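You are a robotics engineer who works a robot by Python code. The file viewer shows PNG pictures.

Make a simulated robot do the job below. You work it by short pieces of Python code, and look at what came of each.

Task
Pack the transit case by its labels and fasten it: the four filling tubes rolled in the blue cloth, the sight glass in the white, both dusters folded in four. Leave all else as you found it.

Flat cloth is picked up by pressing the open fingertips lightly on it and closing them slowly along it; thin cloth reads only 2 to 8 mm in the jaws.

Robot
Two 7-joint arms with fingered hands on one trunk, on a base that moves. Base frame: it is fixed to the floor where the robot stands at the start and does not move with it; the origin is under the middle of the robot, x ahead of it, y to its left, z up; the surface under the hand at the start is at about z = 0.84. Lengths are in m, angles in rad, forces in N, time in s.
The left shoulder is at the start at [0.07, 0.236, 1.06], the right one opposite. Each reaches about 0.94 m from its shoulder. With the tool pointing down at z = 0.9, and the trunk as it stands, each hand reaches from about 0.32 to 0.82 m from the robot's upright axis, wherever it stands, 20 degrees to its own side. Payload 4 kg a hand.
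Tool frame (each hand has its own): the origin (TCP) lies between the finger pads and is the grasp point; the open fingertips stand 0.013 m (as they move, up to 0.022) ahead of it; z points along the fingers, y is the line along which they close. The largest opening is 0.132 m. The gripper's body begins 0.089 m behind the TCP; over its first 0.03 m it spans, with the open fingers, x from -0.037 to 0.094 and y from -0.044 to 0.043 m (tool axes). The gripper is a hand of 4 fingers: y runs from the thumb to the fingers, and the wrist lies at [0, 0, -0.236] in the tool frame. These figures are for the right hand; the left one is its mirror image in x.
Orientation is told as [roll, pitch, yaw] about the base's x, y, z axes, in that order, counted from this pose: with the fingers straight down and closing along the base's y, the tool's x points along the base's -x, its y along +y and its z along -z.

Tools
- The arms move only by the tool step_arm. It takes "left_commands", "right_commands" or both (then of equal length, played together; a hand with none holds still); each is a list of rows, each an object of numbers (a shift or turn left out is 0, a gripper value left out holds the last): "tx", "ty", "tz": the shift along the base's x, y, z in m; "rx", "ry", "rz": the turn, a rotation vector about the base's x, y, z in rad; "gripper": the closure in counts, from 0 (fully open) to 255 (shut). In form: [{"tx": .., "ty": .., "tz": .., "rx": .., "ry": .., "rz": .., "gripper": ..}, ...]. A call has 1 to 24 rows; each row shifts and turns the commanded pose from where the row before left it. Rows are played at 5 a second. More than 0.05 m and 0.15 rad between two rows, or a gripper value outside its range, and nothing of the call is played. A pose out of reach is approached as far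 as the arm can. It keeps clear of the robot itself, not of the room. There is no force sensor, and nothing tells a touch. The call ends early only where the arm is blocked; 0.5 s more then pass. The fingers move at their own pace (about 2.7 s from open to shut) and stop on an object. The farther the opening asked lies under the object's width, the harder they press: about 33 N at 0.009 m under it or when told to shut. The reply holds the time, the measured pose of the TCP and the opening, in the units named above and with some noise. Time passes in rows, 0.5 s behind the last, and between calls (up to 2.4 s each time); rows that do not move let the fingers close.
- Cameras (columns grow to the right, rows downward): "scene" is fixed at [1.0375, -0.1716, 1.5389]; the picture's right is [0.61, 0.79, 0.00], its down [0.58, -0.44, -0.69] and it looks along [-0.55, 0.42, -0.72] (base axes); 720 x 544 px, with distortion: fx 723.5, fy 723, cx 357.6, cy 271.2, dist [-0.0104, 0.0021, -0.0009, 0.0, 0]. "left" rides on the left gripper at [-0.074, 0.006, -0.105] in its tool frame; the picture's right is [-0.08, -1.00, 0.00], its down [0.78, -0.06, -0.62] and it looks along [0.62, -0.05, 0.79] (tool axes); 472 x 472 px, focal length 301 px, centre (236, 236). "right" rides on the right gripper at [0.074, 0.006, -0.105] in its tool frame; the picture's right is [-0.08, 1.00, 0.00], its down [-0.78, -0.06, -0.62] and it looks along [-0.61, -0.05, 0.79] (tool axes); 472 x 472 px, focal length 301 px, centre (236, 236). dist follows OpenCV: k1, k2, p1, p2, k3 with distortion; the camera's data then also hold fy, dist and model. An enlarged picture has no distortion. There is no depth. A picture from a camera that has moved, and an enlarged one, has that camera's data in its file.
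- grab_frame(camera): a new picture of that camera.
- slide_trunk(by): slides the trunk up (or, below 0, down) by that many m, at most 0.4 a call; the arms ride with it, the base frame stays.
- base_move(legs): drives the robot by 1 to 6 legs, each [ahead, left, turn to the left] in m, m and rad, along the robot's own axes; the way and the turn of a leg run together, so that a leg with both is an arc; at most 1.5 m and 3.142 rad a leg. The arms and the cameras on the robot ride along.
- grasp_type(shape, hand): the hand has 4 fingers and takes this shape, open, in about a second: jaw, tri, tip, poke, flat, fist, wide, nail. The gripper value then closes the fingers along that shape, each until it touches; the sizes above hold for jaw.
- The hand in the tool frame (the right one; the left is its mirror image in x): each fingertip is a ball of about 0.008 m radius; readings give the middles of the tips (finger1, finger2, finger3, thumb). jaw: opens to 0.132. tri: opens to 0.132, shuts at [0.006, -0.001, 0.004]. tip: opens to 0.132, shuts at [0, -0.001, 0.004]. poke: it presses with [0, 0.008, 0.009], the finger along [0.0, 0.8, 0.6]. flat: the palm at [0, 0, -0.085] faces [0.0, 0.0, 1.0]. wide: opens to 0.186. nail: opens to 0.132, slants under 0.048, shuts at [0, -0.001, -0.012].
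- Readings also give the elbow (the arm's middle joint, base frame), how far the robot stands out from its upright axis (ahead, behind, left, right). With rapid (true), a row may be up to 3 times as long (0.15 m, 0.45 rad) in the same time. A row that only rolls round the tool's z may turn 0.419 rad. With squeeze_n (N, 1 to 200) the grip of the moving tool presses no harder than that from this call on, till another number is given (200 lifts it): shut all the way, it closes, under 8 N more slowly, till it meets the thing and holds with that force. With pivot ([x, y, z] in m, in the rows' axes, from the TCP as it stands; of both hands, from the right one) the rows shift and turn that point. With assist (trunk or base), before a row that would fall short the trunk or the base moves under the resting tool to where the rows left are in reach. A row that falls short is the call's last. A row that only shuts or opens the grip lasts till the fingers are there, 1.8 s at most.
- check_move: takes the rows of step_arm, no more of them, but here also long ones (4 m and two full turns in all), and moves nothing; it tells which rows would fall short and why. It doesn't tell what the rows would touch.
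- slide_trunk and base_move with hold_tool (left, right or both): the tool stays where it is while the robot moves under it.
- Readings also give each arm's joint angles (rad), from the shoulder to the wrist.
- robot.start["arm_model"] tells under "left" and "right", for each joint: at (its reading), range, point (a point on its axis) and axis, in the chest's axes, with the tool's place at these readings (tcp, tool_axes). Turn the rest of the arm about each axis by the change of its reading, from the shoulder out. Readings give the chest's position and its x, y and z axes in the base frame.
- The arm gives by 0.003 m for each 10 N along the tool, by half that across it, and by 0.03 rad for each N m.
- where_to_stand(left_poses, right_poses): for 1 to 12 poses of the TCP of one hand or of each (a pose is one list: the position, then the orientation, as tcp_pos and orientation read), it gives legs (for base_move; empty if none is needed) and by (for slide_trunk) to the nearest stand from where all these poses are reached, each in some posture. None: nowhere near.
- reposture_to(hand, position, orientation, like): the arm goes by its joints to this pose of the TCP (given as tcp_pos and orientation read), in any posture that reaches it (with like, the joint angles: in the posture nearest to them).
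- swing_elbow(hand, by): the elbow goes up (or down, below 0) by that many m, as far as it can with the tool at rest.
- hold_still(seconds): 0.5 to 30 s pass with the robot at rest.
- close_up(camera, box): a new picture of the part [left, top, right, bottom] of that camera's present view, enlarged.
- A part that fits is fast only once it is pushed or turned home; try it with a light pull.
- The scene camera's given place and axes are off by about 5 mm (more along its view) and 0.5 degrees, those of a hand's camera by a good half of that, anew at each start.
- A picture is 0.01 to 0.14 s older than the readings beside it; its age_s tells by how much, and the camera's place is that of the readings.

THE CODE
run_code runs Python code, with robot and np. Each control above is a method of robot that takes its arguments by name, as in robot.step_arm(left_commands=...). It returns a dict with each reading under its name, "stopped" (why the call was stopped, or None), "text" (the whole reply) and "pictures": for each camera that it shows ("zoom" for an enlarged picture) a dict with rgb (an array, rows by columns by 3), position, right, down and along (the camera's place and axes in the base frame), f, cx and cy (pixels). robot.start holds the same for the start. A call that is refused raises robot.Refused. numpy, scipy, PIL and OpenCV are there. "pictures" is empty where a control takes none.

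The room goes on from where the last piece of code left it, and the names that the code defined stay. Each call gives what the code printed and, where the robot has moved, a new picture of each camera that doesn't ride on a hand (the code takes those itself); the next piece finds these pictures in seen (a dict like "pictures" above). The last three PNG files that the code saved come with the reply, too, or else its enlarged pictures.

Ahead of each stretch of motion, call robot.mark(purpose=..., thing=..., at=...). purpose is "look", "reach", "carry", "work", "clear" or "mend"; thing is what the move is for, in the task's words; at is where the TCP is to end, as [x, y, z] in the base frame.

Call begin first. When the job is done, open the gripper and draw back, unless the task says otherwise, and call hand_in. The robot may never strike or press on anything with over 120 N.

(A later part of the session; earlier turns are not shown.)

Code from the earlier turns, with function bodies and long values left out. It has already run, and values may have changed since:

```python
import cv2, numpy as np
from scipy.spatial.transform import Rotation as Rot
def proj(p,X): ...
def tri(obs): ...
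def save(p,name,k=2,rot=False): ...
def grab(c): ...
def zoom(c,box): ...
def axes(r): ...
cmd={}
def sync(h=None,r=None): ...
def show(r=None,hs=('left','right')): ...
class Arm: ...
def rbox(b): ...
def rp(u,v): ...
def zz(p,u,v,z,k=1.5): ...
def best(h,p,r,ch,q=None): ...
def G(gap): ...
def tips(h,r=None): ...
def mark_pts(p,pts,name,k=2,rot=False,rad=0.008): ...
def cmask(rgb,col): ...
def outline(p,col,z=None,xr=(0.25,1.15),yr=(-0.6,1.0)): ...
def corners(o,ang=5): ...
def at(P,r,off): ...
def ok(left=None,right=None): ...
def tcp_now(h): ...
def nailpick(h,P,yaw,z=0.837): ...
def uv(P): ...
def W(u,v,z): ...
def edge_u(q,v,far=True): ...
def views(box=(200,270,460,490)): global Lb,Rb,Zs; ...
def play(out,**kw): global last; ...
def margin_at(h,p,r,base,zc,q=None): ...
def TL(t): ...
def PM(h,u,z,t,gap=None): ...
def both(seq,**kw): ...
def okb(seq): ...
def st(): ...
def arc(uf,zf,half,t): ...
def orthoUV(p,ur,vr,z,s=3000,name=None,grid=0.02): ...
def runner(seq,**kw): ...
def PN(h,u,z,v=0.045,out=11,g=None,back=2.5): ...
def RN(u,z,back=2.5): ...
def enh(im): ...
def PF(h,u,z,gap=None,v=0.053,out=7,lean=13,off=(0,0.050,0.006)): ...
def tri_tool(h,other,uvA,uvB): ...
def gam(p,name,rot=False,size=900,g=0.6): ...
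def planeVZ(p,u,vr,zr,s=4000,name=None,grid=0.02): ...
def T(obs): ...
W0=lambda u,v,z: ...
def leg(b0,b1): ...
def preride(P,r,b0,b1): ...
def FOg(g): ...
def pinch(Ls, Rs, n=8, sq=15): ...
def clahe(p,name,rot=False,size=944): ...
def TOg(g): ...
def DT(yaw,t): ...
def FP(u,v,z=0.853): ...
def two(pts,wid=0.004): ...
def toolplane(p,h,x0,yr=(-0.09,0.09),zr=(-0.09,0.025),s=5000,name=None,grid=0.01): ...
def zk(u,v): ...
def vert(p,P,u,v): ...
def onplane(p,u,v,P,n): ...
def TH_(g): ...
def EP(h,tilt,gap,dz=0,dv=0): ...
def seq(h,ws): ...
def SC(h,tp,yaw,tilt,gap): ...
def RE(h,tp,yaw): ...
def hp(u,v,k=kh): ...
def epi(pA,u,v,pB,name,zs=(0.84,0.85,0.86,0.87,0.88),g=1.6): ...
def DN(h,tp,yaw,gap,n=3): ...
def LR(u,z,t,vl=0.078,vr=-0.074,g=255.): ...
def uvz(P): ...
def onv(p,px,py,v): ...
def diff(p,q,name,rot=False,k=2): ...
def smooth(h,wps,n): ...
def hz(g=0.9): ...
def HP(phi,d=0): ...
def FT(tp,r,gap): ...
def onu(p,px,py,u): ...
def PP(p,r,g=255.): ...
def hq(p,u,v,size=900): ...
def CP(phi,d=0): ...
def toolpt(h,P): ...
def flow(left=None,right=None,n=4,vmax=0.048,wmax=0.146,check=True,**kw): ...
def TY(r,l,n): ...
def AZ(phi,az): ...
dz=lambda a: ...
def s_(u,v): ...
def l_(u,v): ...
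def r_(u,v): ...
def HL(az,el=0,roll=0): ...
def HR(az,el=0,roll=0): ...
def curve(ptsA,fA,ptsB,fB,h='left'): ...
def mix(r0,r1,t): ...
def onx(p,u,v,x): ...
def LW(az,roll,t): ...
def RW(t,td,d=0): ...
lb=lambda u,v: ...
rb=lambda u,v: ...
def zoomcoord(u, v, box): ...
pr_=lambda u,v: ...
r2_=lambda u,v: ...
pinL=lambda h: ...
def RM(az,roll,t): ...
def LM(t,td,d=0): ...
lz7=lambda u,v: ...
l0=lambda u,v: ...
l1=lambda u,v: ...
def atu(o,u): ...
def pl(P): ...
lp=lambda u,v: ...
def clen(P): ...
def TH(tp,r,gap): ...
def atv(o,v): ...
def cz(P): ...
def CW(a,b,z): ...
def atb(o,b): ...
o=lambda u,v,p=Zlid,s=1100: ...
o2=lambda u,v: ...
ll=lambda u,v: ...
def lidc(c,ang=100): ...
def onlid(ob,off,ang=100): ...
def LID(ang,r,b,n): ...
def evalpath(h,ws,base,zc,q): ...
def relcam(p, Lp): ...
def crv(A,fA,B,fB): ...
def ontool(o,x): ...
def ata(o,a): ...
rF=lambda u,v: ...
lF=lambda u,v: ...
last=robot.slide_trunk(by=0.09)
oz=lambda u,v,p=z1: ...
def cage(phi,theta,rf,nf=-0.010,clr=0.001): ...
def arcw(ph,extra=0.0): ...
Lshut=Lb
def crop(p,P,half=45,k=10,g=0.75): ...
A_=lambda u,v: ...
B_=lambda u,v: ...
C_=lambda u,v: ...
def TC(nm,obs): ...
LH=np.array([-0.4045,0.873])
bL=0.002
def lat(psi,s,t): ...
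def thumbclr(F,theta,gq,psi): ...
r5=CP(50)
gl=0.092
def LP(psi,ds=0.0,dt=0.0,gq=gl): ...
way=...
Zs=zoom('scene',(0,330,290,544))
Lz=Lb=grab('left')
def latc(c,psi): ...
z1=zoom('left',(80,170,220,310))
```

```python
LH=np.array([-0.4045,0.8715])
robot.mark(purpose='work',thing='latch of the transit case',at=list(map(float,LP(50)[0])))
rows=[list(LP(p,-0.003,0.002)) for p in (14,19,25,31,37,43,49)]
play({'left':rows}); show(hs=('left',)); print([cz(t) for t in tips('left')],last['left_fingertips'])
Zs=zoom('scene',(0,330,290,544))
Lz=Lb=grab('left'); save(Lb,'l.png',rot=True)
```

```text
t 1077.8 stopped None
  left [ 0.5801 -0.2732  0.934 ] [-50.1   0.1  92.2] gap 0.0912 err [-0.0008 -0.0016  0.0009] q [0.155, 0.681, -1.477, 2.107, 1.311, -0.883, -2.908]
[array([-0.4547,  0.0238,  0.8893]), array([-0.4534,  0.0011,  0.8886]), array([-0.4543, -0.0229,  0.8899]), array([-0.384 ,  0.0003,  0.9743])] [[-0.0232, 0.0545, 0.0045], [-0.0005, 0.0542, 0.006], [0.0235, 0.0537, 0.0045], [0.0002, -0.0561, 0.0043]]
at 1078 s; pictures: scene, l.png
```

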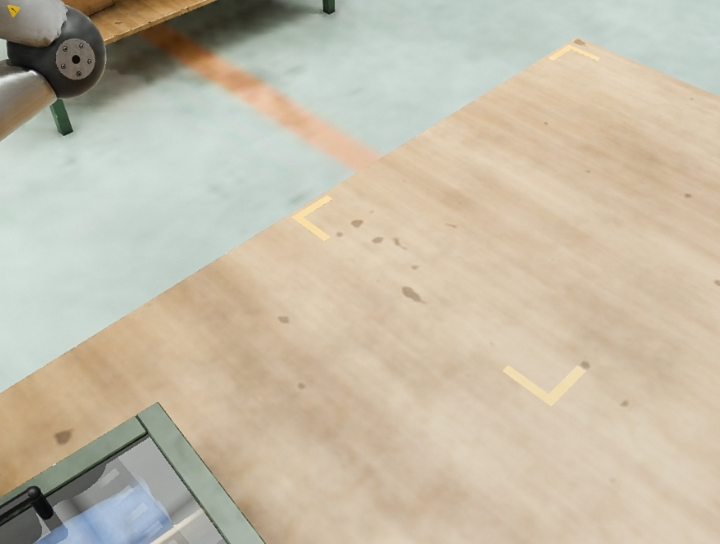

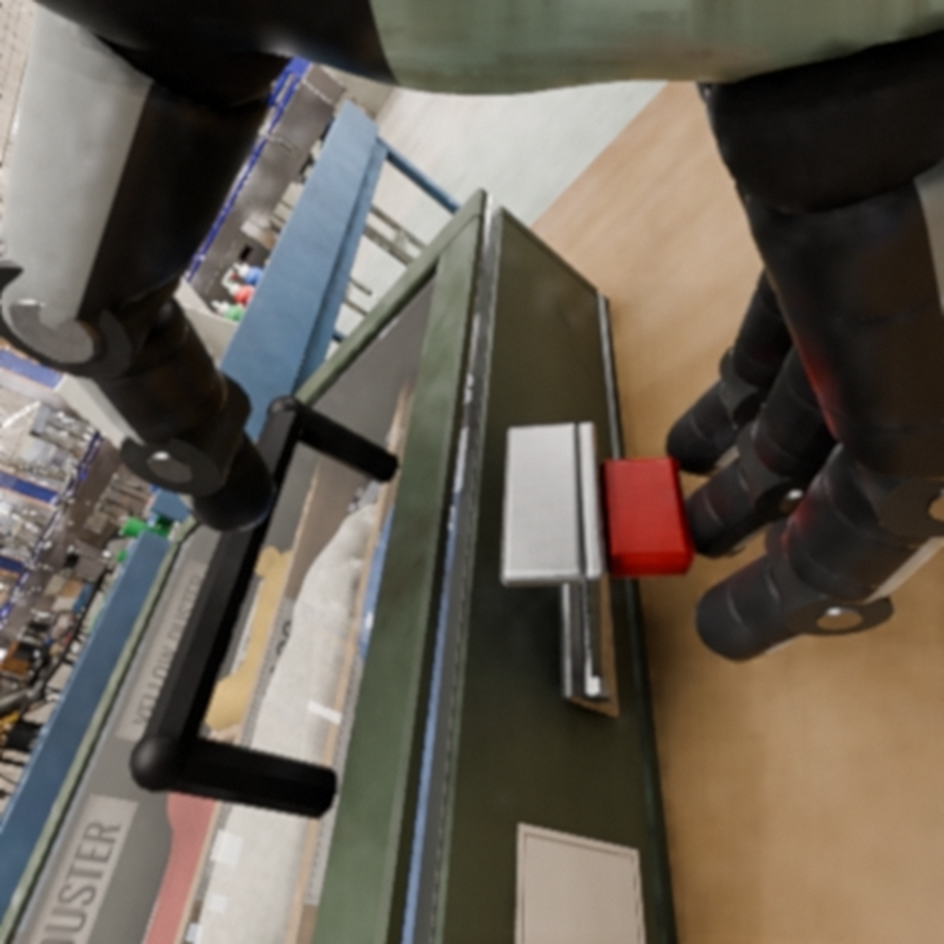

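```python
ws=[LP(p,ds,0.002) for p,ds in ((54,-0.003),(60,-0.002),(66,-0.002),(72,-0.001),(78,-0.001),(83,0),(87,0),(90,0))]
print(ok(ws))
robot.mark(purpose='work',thing='latch of the transit case',at=list(map(float,ws[-1][0])))
play({'left':[list(w) for w in ws]}); show(hs=('left',)); print([cz(t) for t in tips('left')],last['left_fingertips'])
Zs=zoom('scene',(0,330,290,544)); save(Zs,'z.png',k=1.5)
Lz=Lb=grab('left'); save(Lb,'l.png',rot=True)
z1=zoom('left',(100,110,260,270)); gam(z1,'z1.png',rot=True,size=900,g=0.7)
```

```text
True
t 1079.8 stopped None
  left [ 0.6021 -0.2711  0.9678] [-50.    0.1  92.1] gap 0.092 err [-0.0019 -0.0004  0.0017] q [0.159, 0.667, -1.379, 2.178, 1.318, -0.96, -3.021]
[array([-0.4327,  0.025 ,  0.9232]), array([-0.4329,  0.0016,  0.921 ]), array([-0.4324, -0.0217,  0.9238]), array([-0.3618,  0.0014,  1.008 ])] [[-0.0232, 0.0545, 0.0045], [0.0002, 0.0562, 0.0058], [0.0235, 0.0537, 0.0045], [0.0002, -0.0561, 0.0043]]
at 1080 s; pictures: scene, z.png, l.png, z1.png
```

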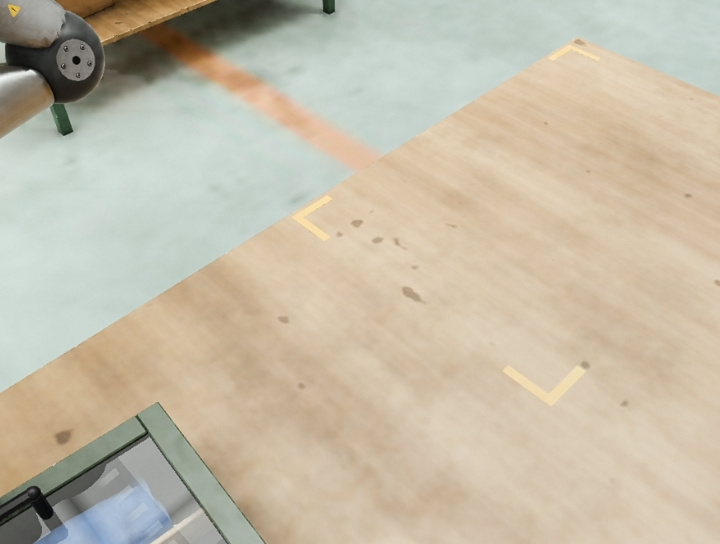

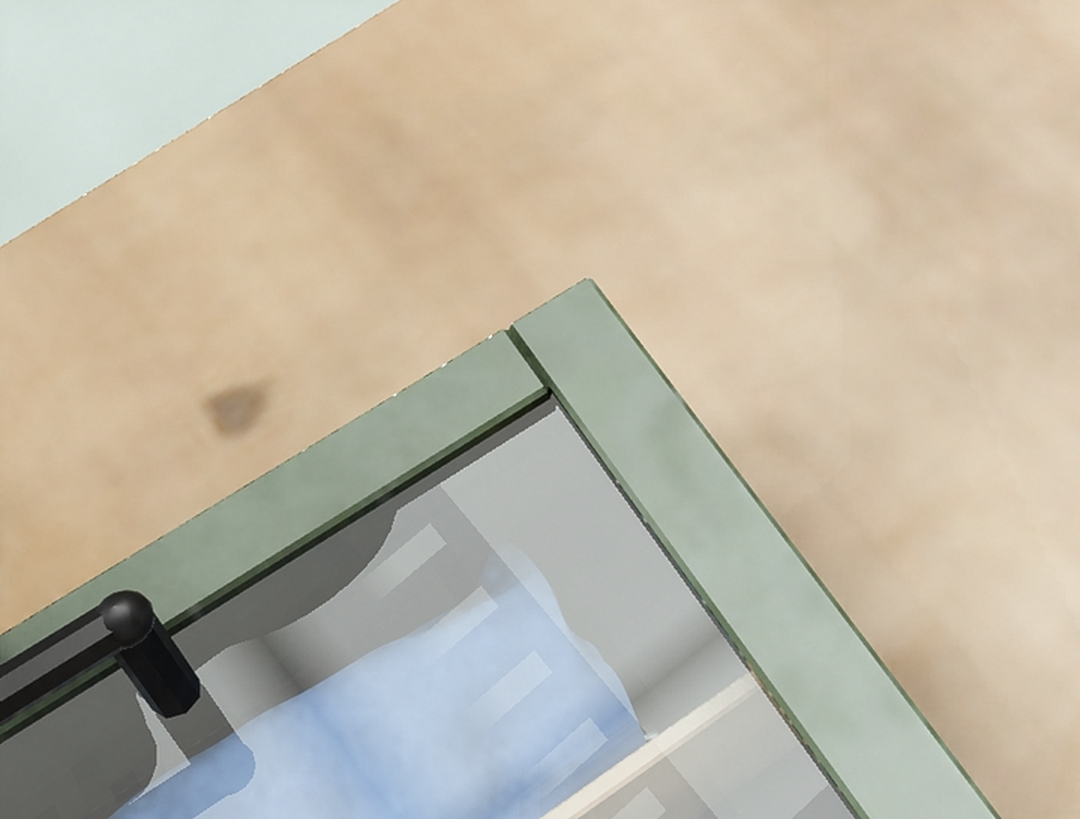

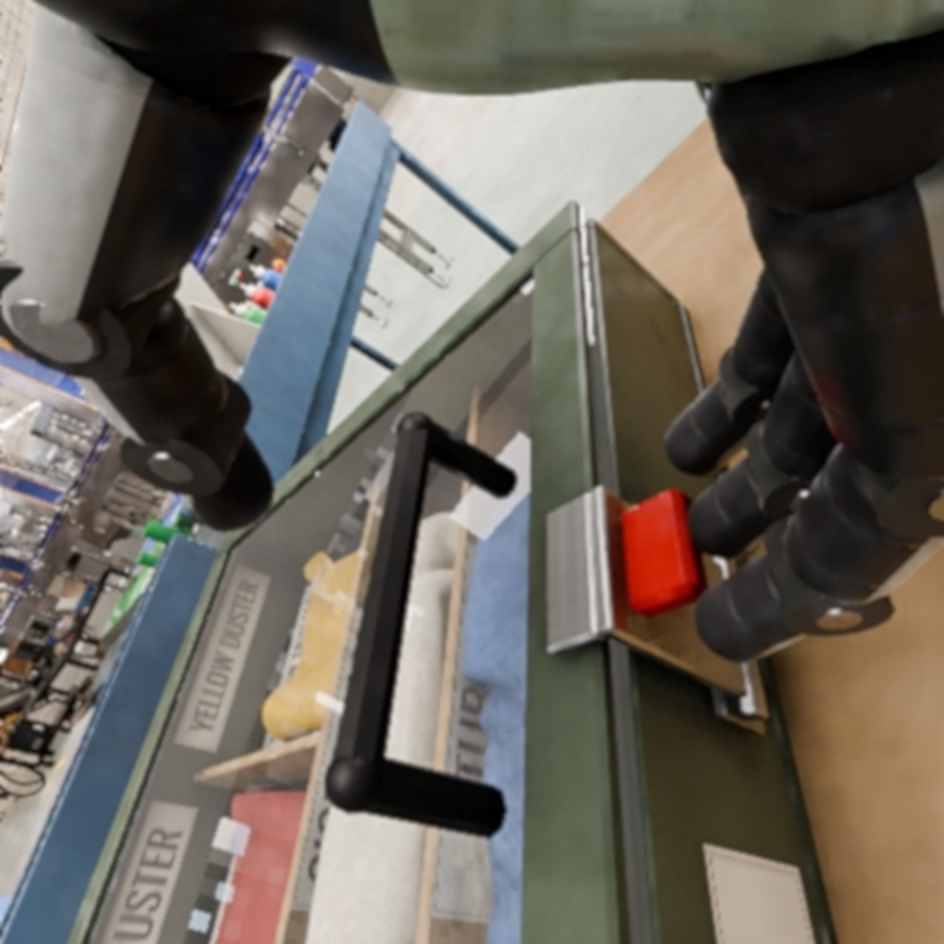

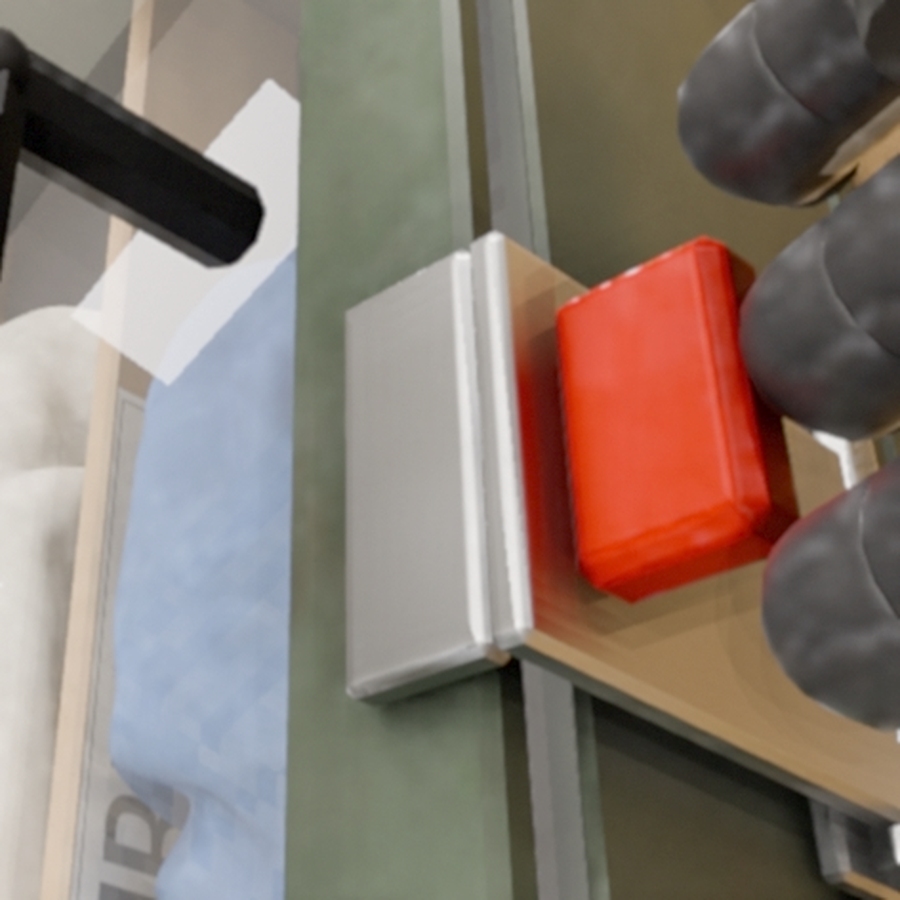

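```python
def latang(z):
    o=lambda u,v:(z,)+hq(z,u,v,900)
    return o
o1=latang(z1)
for nm,px,b in [('plate end',(512,640),0.0205),('plate end R',(492,237),-0.017),('hook tip',(353,692),0.0205),('plate low edge',(880,815),0.0205)]:
    c=atb(o1(*px),b); print(nm,c,np.degrees(np.arctan2(c[2]-LH[1],-(c[0]-LH[0]))).round(1))
print('pin',atb(l_(745,712),0.024))
Zl90=z1
a,z=lat(90,0.050,0.0256)
w=FT(CW(a+0.005,bL,z+0.0005),r5,gl)
print(ok([w]))
play({'left':seq('left',[(w,2)])}); show(hs=('left',)); print([cz(t) for t in tips('left')],last['left_fingertips'])
Zs=zoom('scene',(0,330,290,544)); Lz=Lb=grab('left')
z1=zoom('left',(100,110,260,270)); gam(z1,'z1.png',rot=True,size=900,g=0.7)
```

```text
plate end [-0.4069  0.0205  0.9314] 87.7
plate end R [-0.4083 -0.017   0.9322] 86.4
hook tip [-0.3904  0.0205  0.9318] 103.2
plate low edge [-0.4073  0.0205  0.8814] 74.2
pin [-0.4066  0.024   0.8778]
True
t 1080.7 stopped None
  left [ 0.6054 -0.2727  0.9675] [-49.5  -0.1  92.1] gap 0.0926 err [-0.0036 -0.0022  0.0009] q [0.168, 0.665, -1.372, 2.175, 1.304, -0.983, -3.012]
[array([-0.4298,  0.0234,  0.9232]), array([-0.4312, -0.0007,  0.9212]), array([-0.4295, -0.0233,  0.9237]), array([-0.3591,  0.0004,  1.0069])] [[-0.0232, 0.0545, 0.0045], [0.0009, 0.0568, 0.0048], [0.0235, 0.0537, 0.0045], [-0.0007, -0.0552, 0.0039]]
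at 1081 s; pictures: scene, z1.png
```

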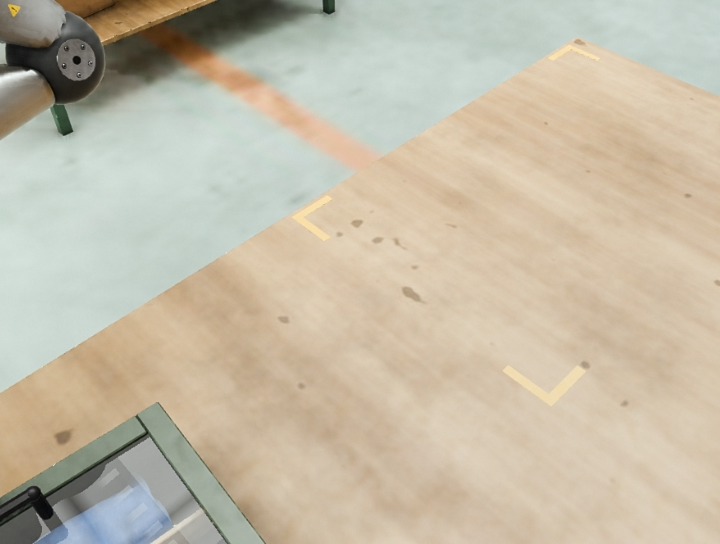

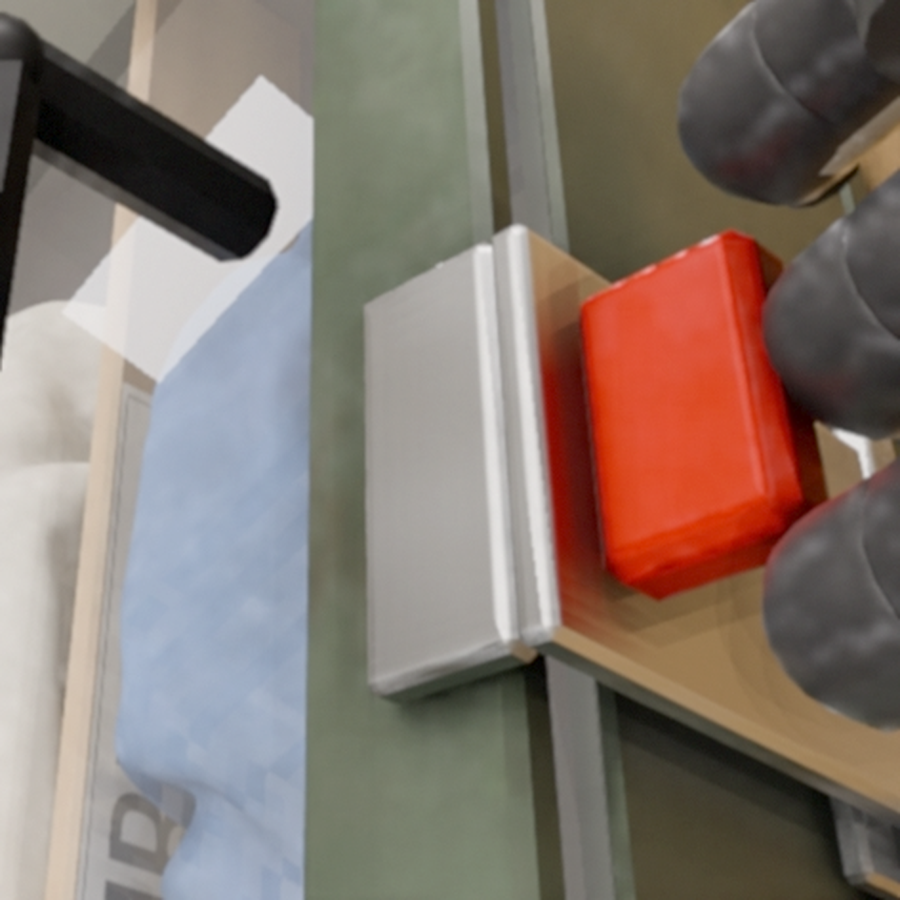

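```python
save(Lb,'l.png',rot=True)
print(atb((Lshut,)+rp(368,245),-0.05))
X,e=tri([s_(127,617),l_(358,782)]); print(cz(X),e)
for th in (50,44,40):
    ws=[FT(CW(a,bL,z),CP(t),gl) for a,z,t in [(-0.44,0.93,50),(-0.43,0.952,(50+th)/2),(-0.39,0.95,th),(-0.362,0.944,th),(-0.362,0.956,th),(-0.44,0.96,th)]]
    print(th,ok(ws))
```

```text
[-0.3588 -0.05    0.9612]
[-0.3606  0.0525  0.9614] [0.0015863525965632253, 0.00158635259656332]
50 left hand would fall short: row 2, 6 (row 2: joint 5, 7 at its end (1 is at the shoulder); short by 0.025 m and 0.017 rad; another posture of the arm 
44 left hand would fall short: row 2, 6 (row 2: joint 5, 7 at its end (1 is at the shoulder); short by 0.024 m and 0.052 rad; another posture of the arm 
40 left hand would fall short: row 2 (row 2: joint 5, 7 at its end (1 is at the shoulder); short by 0.024 m and 0.087 rad; another posture of the arm rea
at 1081 s; pictures: scene, l.png
```

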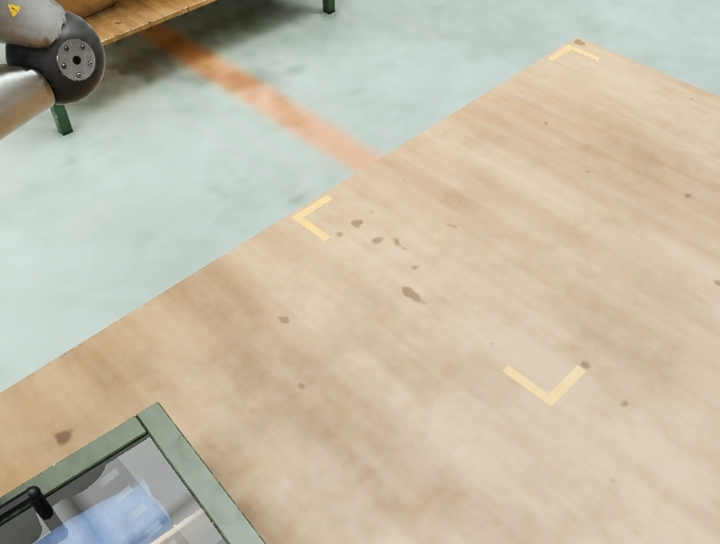

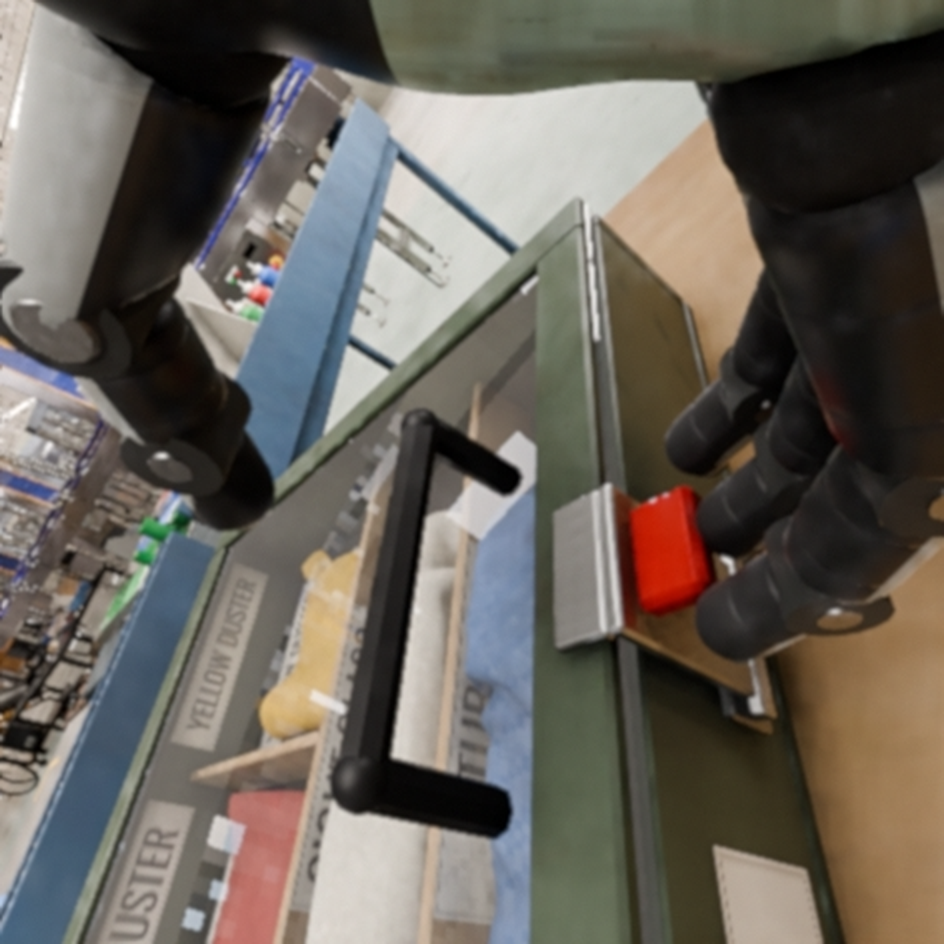

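```python
def roll(r,deg): return Rot.from_rotvec(axes(r)[:,2]*np.radians(deg))*r
for nm,rm in [('az+8',CP(48,8)),('az-8',CP(48,-8)),('roll+8',roll(CP(48),8)),('roll-8',roll(CP(48),-8))]:
    ws=[FT(CW(-0.438,bL,0.926),mix(r5,rm,0.4),gl),FT(CW(-0.43,bL,0.95),rm,gl),FT(CW(-0.39,bL,0.95),mix(rm,CP(46),0.5),gl),FT(CW(-0.362,bL,0.943),CP(46),gl),FT(CW(-0.362,bL,0.956),CP(46),gl),FT(CW(-0.40,bL+0.005,0.955),mix(rm,CP(46),0.3),gl)]
    print(nm,ok(ws))
```

```text
az+8 left hand would fall short: row 1, 2 (row 1: joint 5, 7 at its end (1 is at the shoulder); short by 0.007 m and 0.035 rad; another posture of the arm 
az-8 True
roll+8 left hand would fall short: row 1, 2 (row 1: joint 5, 7 at its end (1 is at the shoulder); short by 0.004 m and 0.017 rad; another posture of the arm 
roll-8 True
at 1081 s; pictures: scene
```

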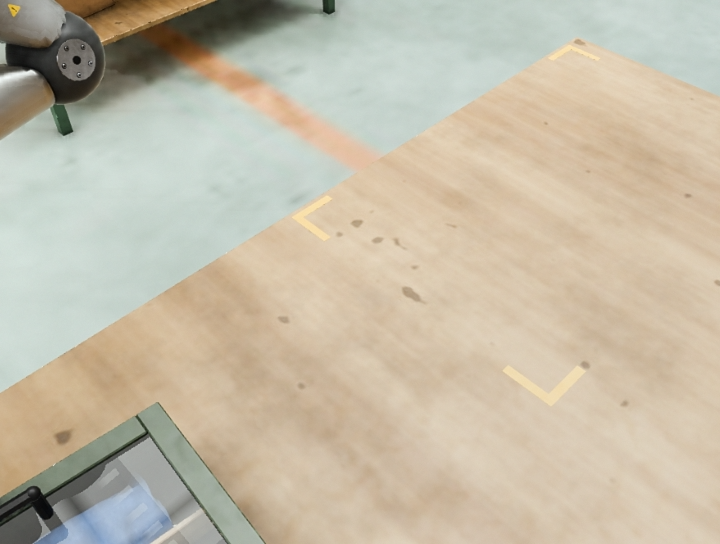

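```python
rm=CP(48,-8); r46=CP(47,-1)
ws=[(FT(CW(-0.438,bL,0.925),mix(r5,rm,0.4),gl),2),(FT(CW(-0.432,bL,0.95),rm,gl),2),(FT(CW(-0.39,bL,0.949),mix(rm,r46,0.5),gl),2),(FT(CW(-0.372,bL,0.943),r46,gl),1),(FT(CW(-0.361,bL,0.942),r46,gl),2)]
pull=FT(CW(-0.361,bL,0.955),r46,gl)
print(ok([w for w,n in ws]+[pull]))
robot.mark(purpose='reach',thing='lid of the transit case',at=list(map(float,ws[-1][0][0])))
play({'left':seq('left',ws)})
Z0=zoom('scene',(60,380,200,486)); save(Z0,'a.png',k=1.2)
robot.mark(purpose='work',thing='lid of the transit case',at=list(map(float,pull[0])))
play({'left':seq('left',[(pull,3)])}); show(hs=('left',)); print([cz(t) for t in tips('left')],last['left_fingertips'])
Z1=zoom('scene',(60,380,200,486)); save(Z1,'b.png',k=1.2)
Lz=Lb=grab('left'); save(Lb,'l.png',rot=True)
```

```text
True
t 1084.0 stopped None
  left [ 0.6771 -0.2691  0.9964] [-47.4   0.3  91.2] gap 0.0945 err [ 0.0017 -0.0008 -0.0015] q [0.312, 0.733, -1.218, 2.152, 0.78, -1.196, -2.601]
[array([-0.3597,  0.0239,  0.9507]), array([-0.3602,  0.0013,  0.9508]), array([-0.3615, -0.0222,  0.9507]), array([-0.2857, -0.0003,  1.0341])] [[-0.0229, 0.0566, 0.0057], [-0.0003, 0.0566, 0.0058], [0.0232, 0.0573, 0.0053], [0.0002, -0.0551, 0.0043]]
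at 1084 s; pictures: scene, a.png, b.png, l.png
```

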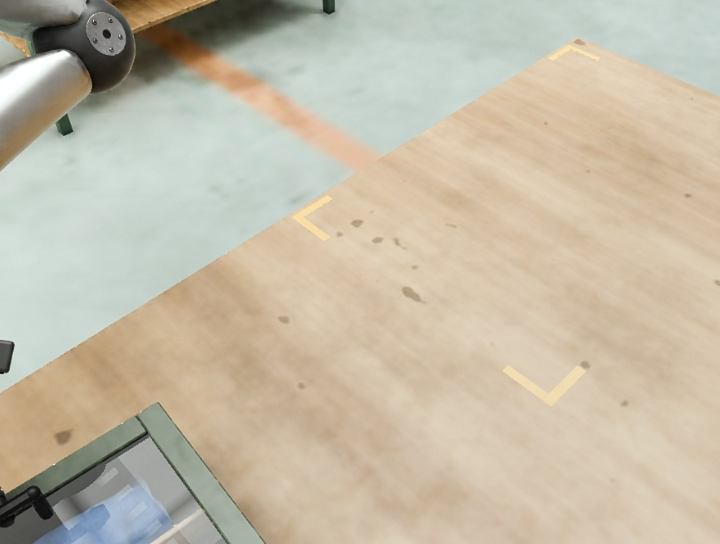

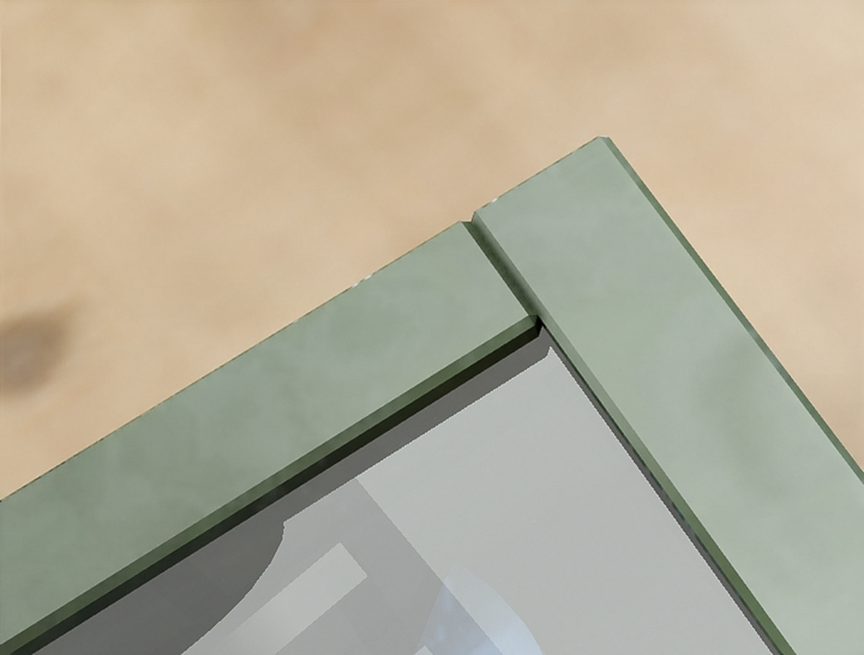

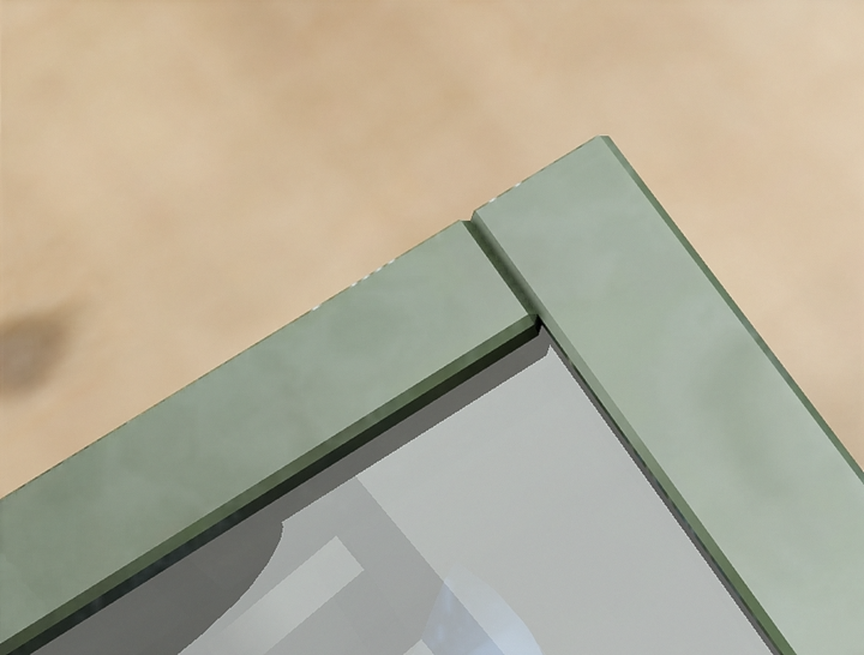

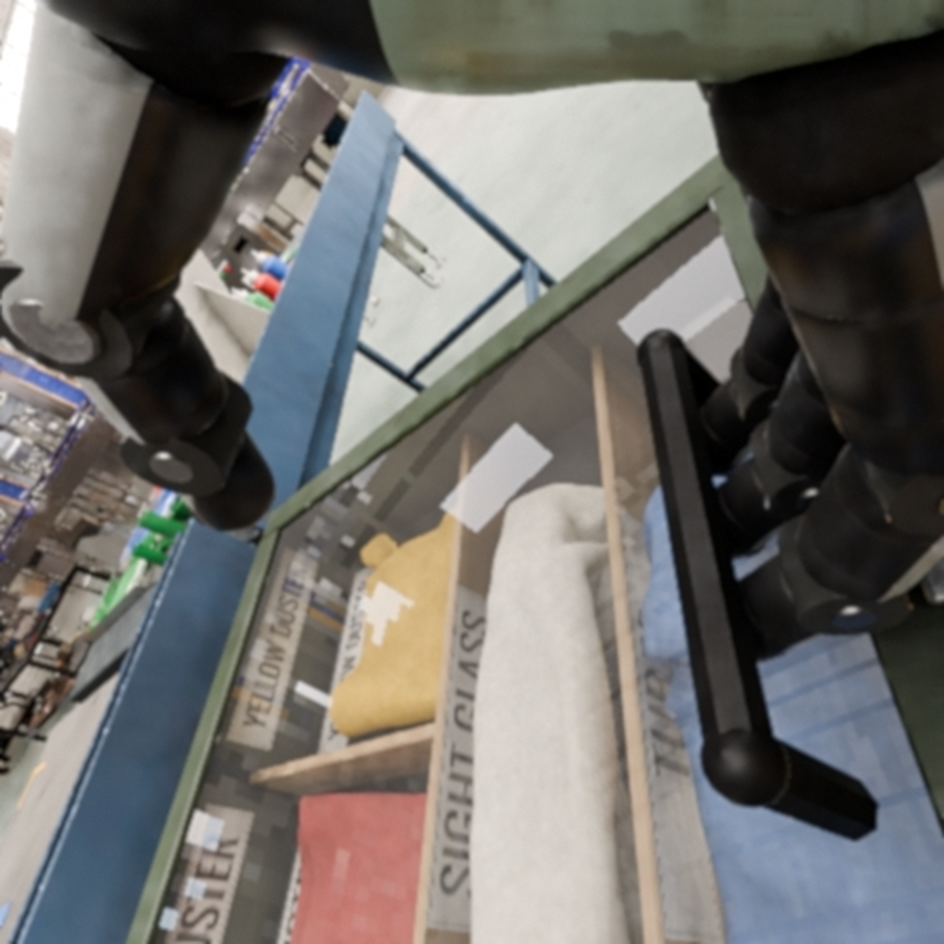

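```python
rb_=CP(44,-12)
ws=[(FT(CW(-0.362,bL,0.943),r46,gl),2),(FT(CW(-0.386,bL,0.948),mix(r46,rm,0.5),gl),2),(FT(CW(-0.412,bL+0.005,0.962),rm,0.10),2),(FT(CW(-0.44,0.05,1.0),rb_,0.12),3),(FT(CW(-0.47,0.12,1.04),rb_,0.132),3)]
Rw=(cmd['right'][0]+[-0.03,-0.02,0.0],cmd['right'][1],0.)
print(ok([w for w,n in ws]), ok(None,[Rw]))
```

```text
left hand would fall short: row 5 (row 5: joint 4 at its end (1 is at the shoulder); short by 0.07 m and 0.0 rad; the last pose is in reach with the t right hand would fall short: row 1 (row 1: joint 4 at its end (1 is at the shoulder); short by 0.01 m and 0.0 rad; the last pose is in reach with the
at 1084 s; pictures: scene
```

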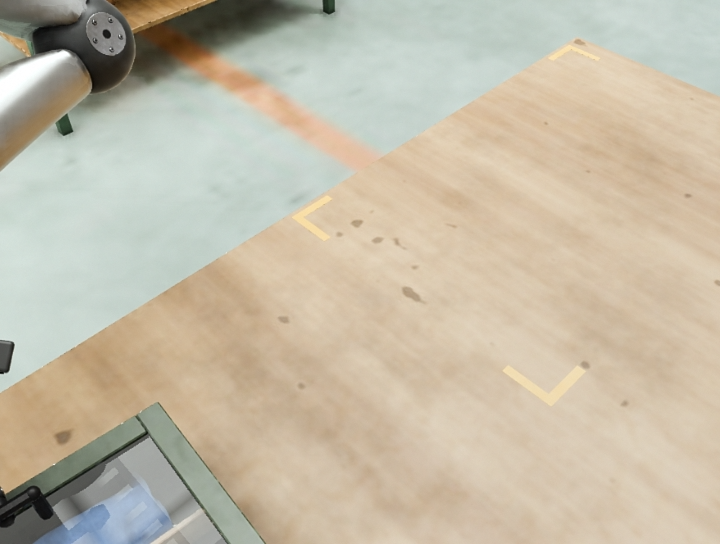

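```python
ws=ws[:3]+[(FT(CW(-0.44,0.06,0.99),CP(40,-12),0.132),4)]
Rw=(cmd['right'][0],cmd['right'][1],0.)
print(ok([w for w,n in ws]))
robot.mark(purpose='clear',thing='transit case',at=list(map(float,ws[-1][0][0])))
play({'left':seq('left',ws),'right':seq('right',[(Rw,10)])}); show()
Zs=zoom('scene',(0,330,290,544))
Lz=Lb=grab('left'); save(Lb,'l.png',rot=True)
q=proj(Lb,CW(-0.403,0,0.915)); print(q)
z1=zoom('left',(int(q[0]-45),int(q[1]-45),int(q[0]+45),int(q[1]+45))); gam(z1,'z1.png',rot=True,size=900,g=0.7)
Rz=Rb=grab('right'); save(Rb,'r.png',rot=True)
```

```text
True
t 1086.8 stopped None
  left [ 0.6114 -0.2234  1.0415] [-40.3   0.1  80. ] gap 0.132 err [-0.0022 -0.0001  0.0001] q [0.281, 1.059, -0.759, 2.433, -0.813, -1.072, -1.323]
  right [ 0.7215 -0.6375  1.1704] [-59.8  -0.1 100.6] gap 0.1308 err [-0.0008 -0.0001 -0.0007] q [1.518, 1.311, -1.965, 2.459, -0.148, -0.99, -1.405]
[123.0863 197.7577]
at 1087 s; pictures: scene, l.png, z1.png, r.png
```

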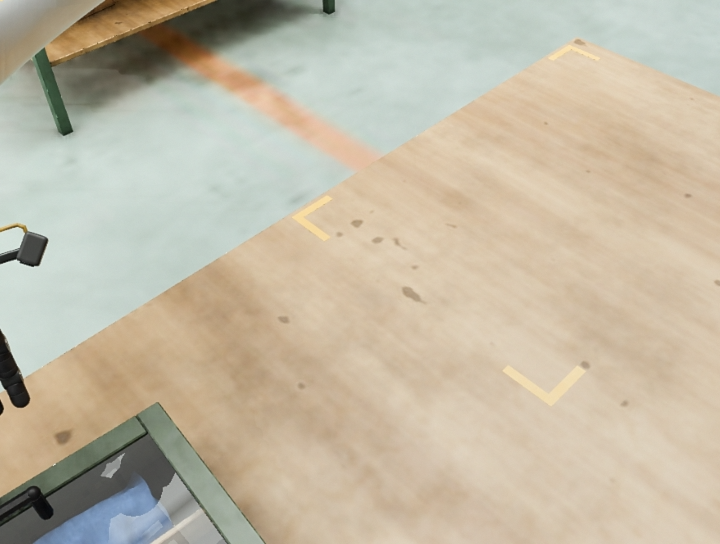

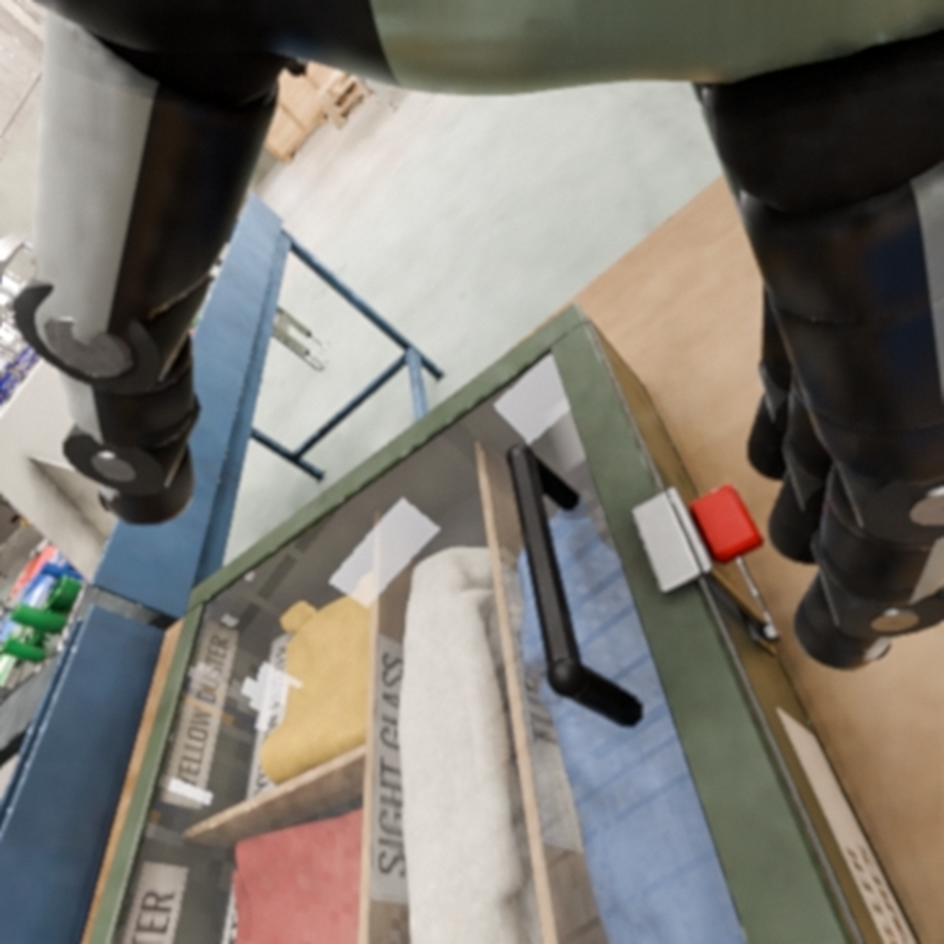

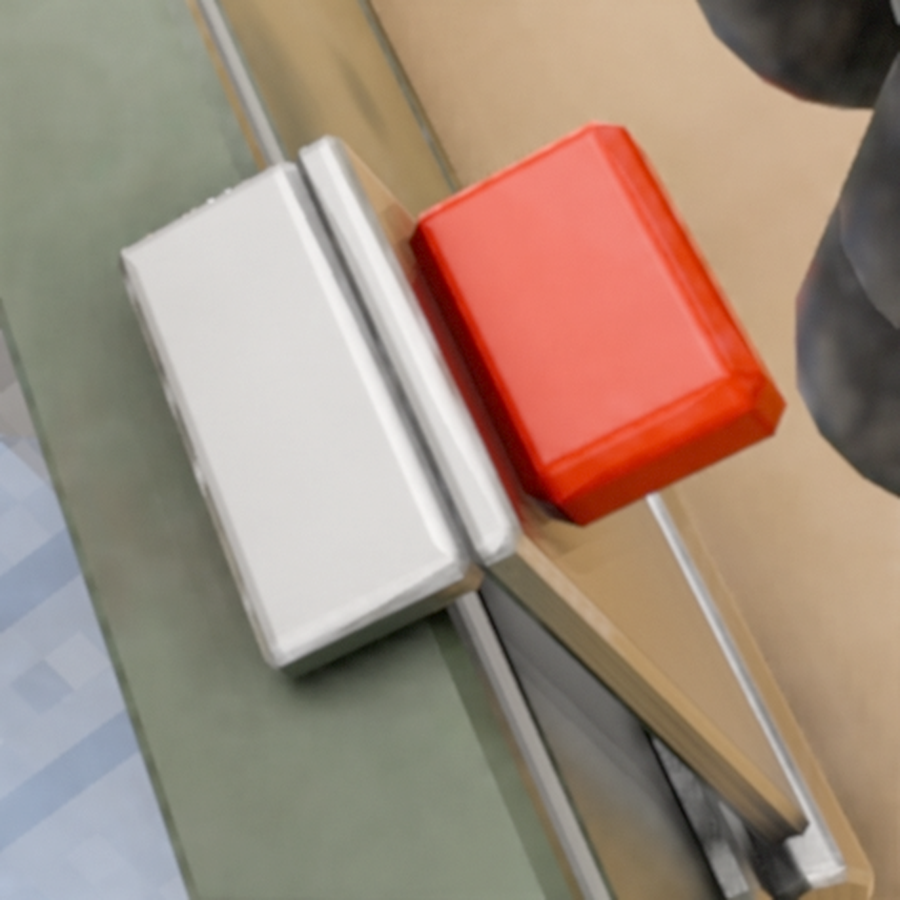

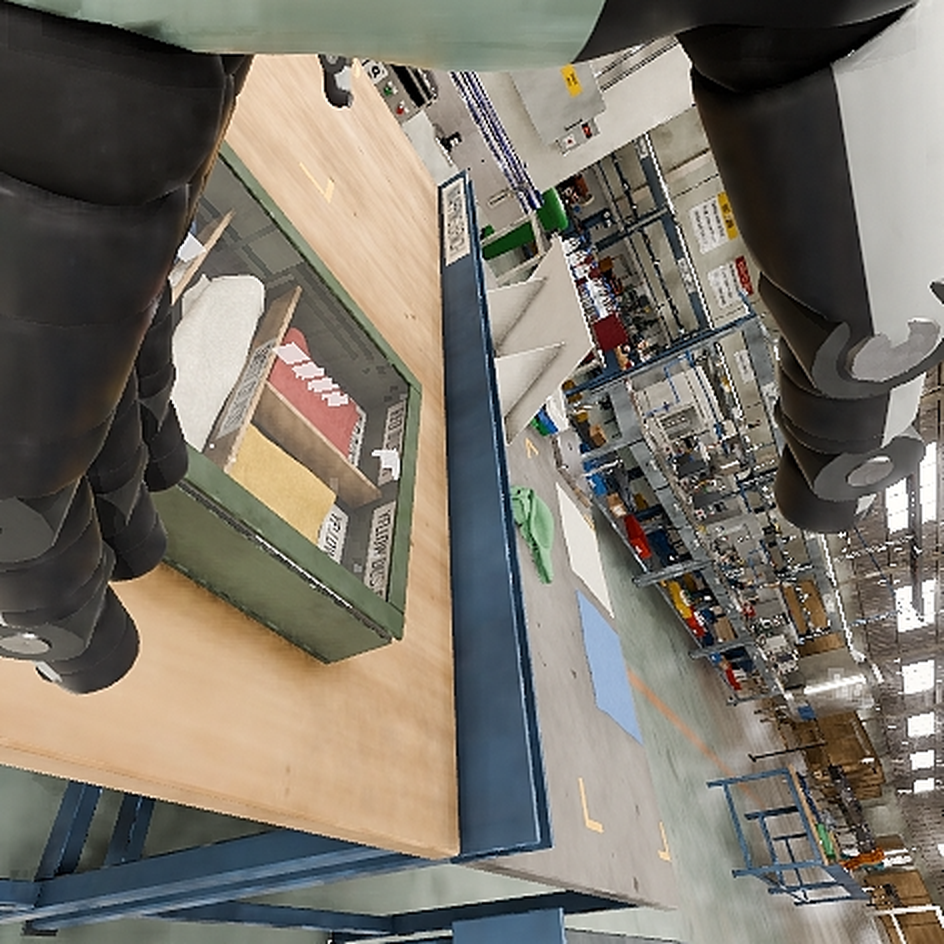

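```python
o1=latang(z1)
top=atb(o1(500,555),0.0205); bot=atb(o1(795,830),0.0205); tip=atb(o1(277,665),0.0205)
print(top,bot,tip,'angle',np.degrees(np.arctan2(top[2]-bot[2],-(top[0]-bot[0]))).round(1))
if abs(np.degrees(np.arctan2(top[2]-bot[2],-(top[0]-bot[0])))-90)<4:
    robot.mark(purpose='clear',thing='transit case',at=[0.43,-0.23,1.04])
    last=robot.base_move(legs=[[-0.18,0,0]]); sync(); show()
    Zs=zoom('scene',(0,330,290,544)); Lb=grab('left'); save(Lb,'l.png',rot=True); Rb=grab('right'); save(Rb,'r.png',rot=True)
```

```text
[-0.4062  0.0205  0.9307] [-0.4072  0.0205  0.8784] [-0.3891  0.0205  0.9306] angle 91.1
t 1088.9 stopped None
  left [ 0.4297 -0.2321  1.0417] [-40.3   0.1  80. ] gap 0.132 err [0. 0. 0.] q [0.283, 1.058, -0.761, 2.431, -0.815, -1.072, -1.321]
  right [ 0.5393 -0.645   1.1728] [-59.8  -0.1 100.5] gap 0.1308 err [0. 0. 0.] q [1.518, 1.311, -1.965, 2.457, -0.148, -0.99, -1.405]
at 1089 s; pictures: scene, l.png, r.png
```

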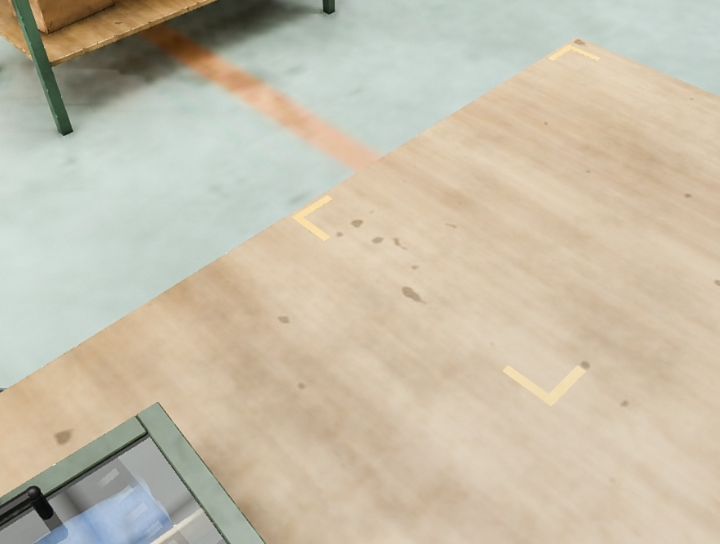

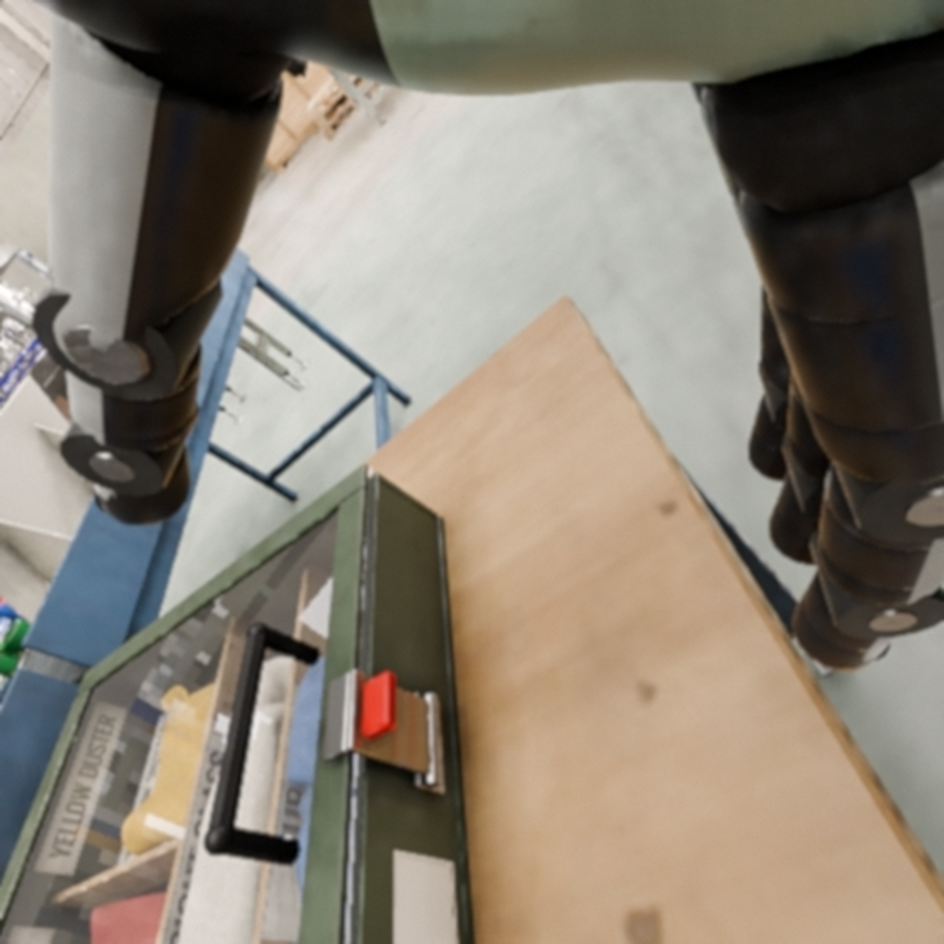

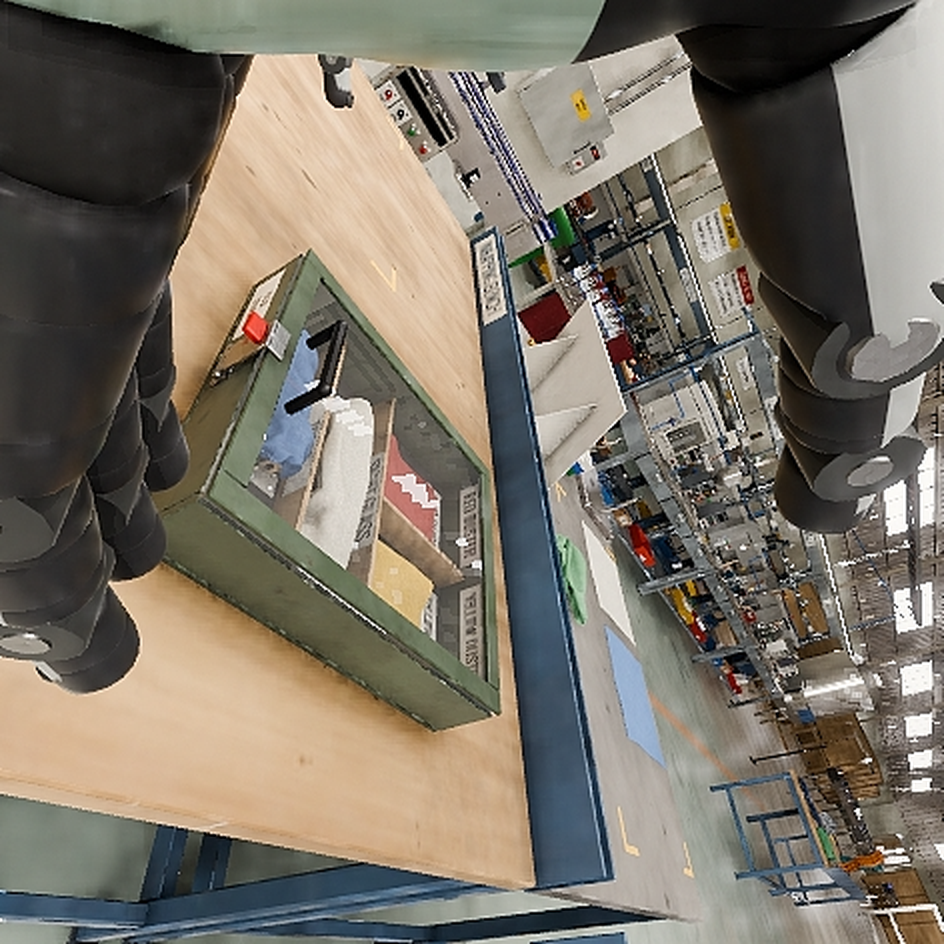

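Request:
hand_in()

```text
Handed in.
```

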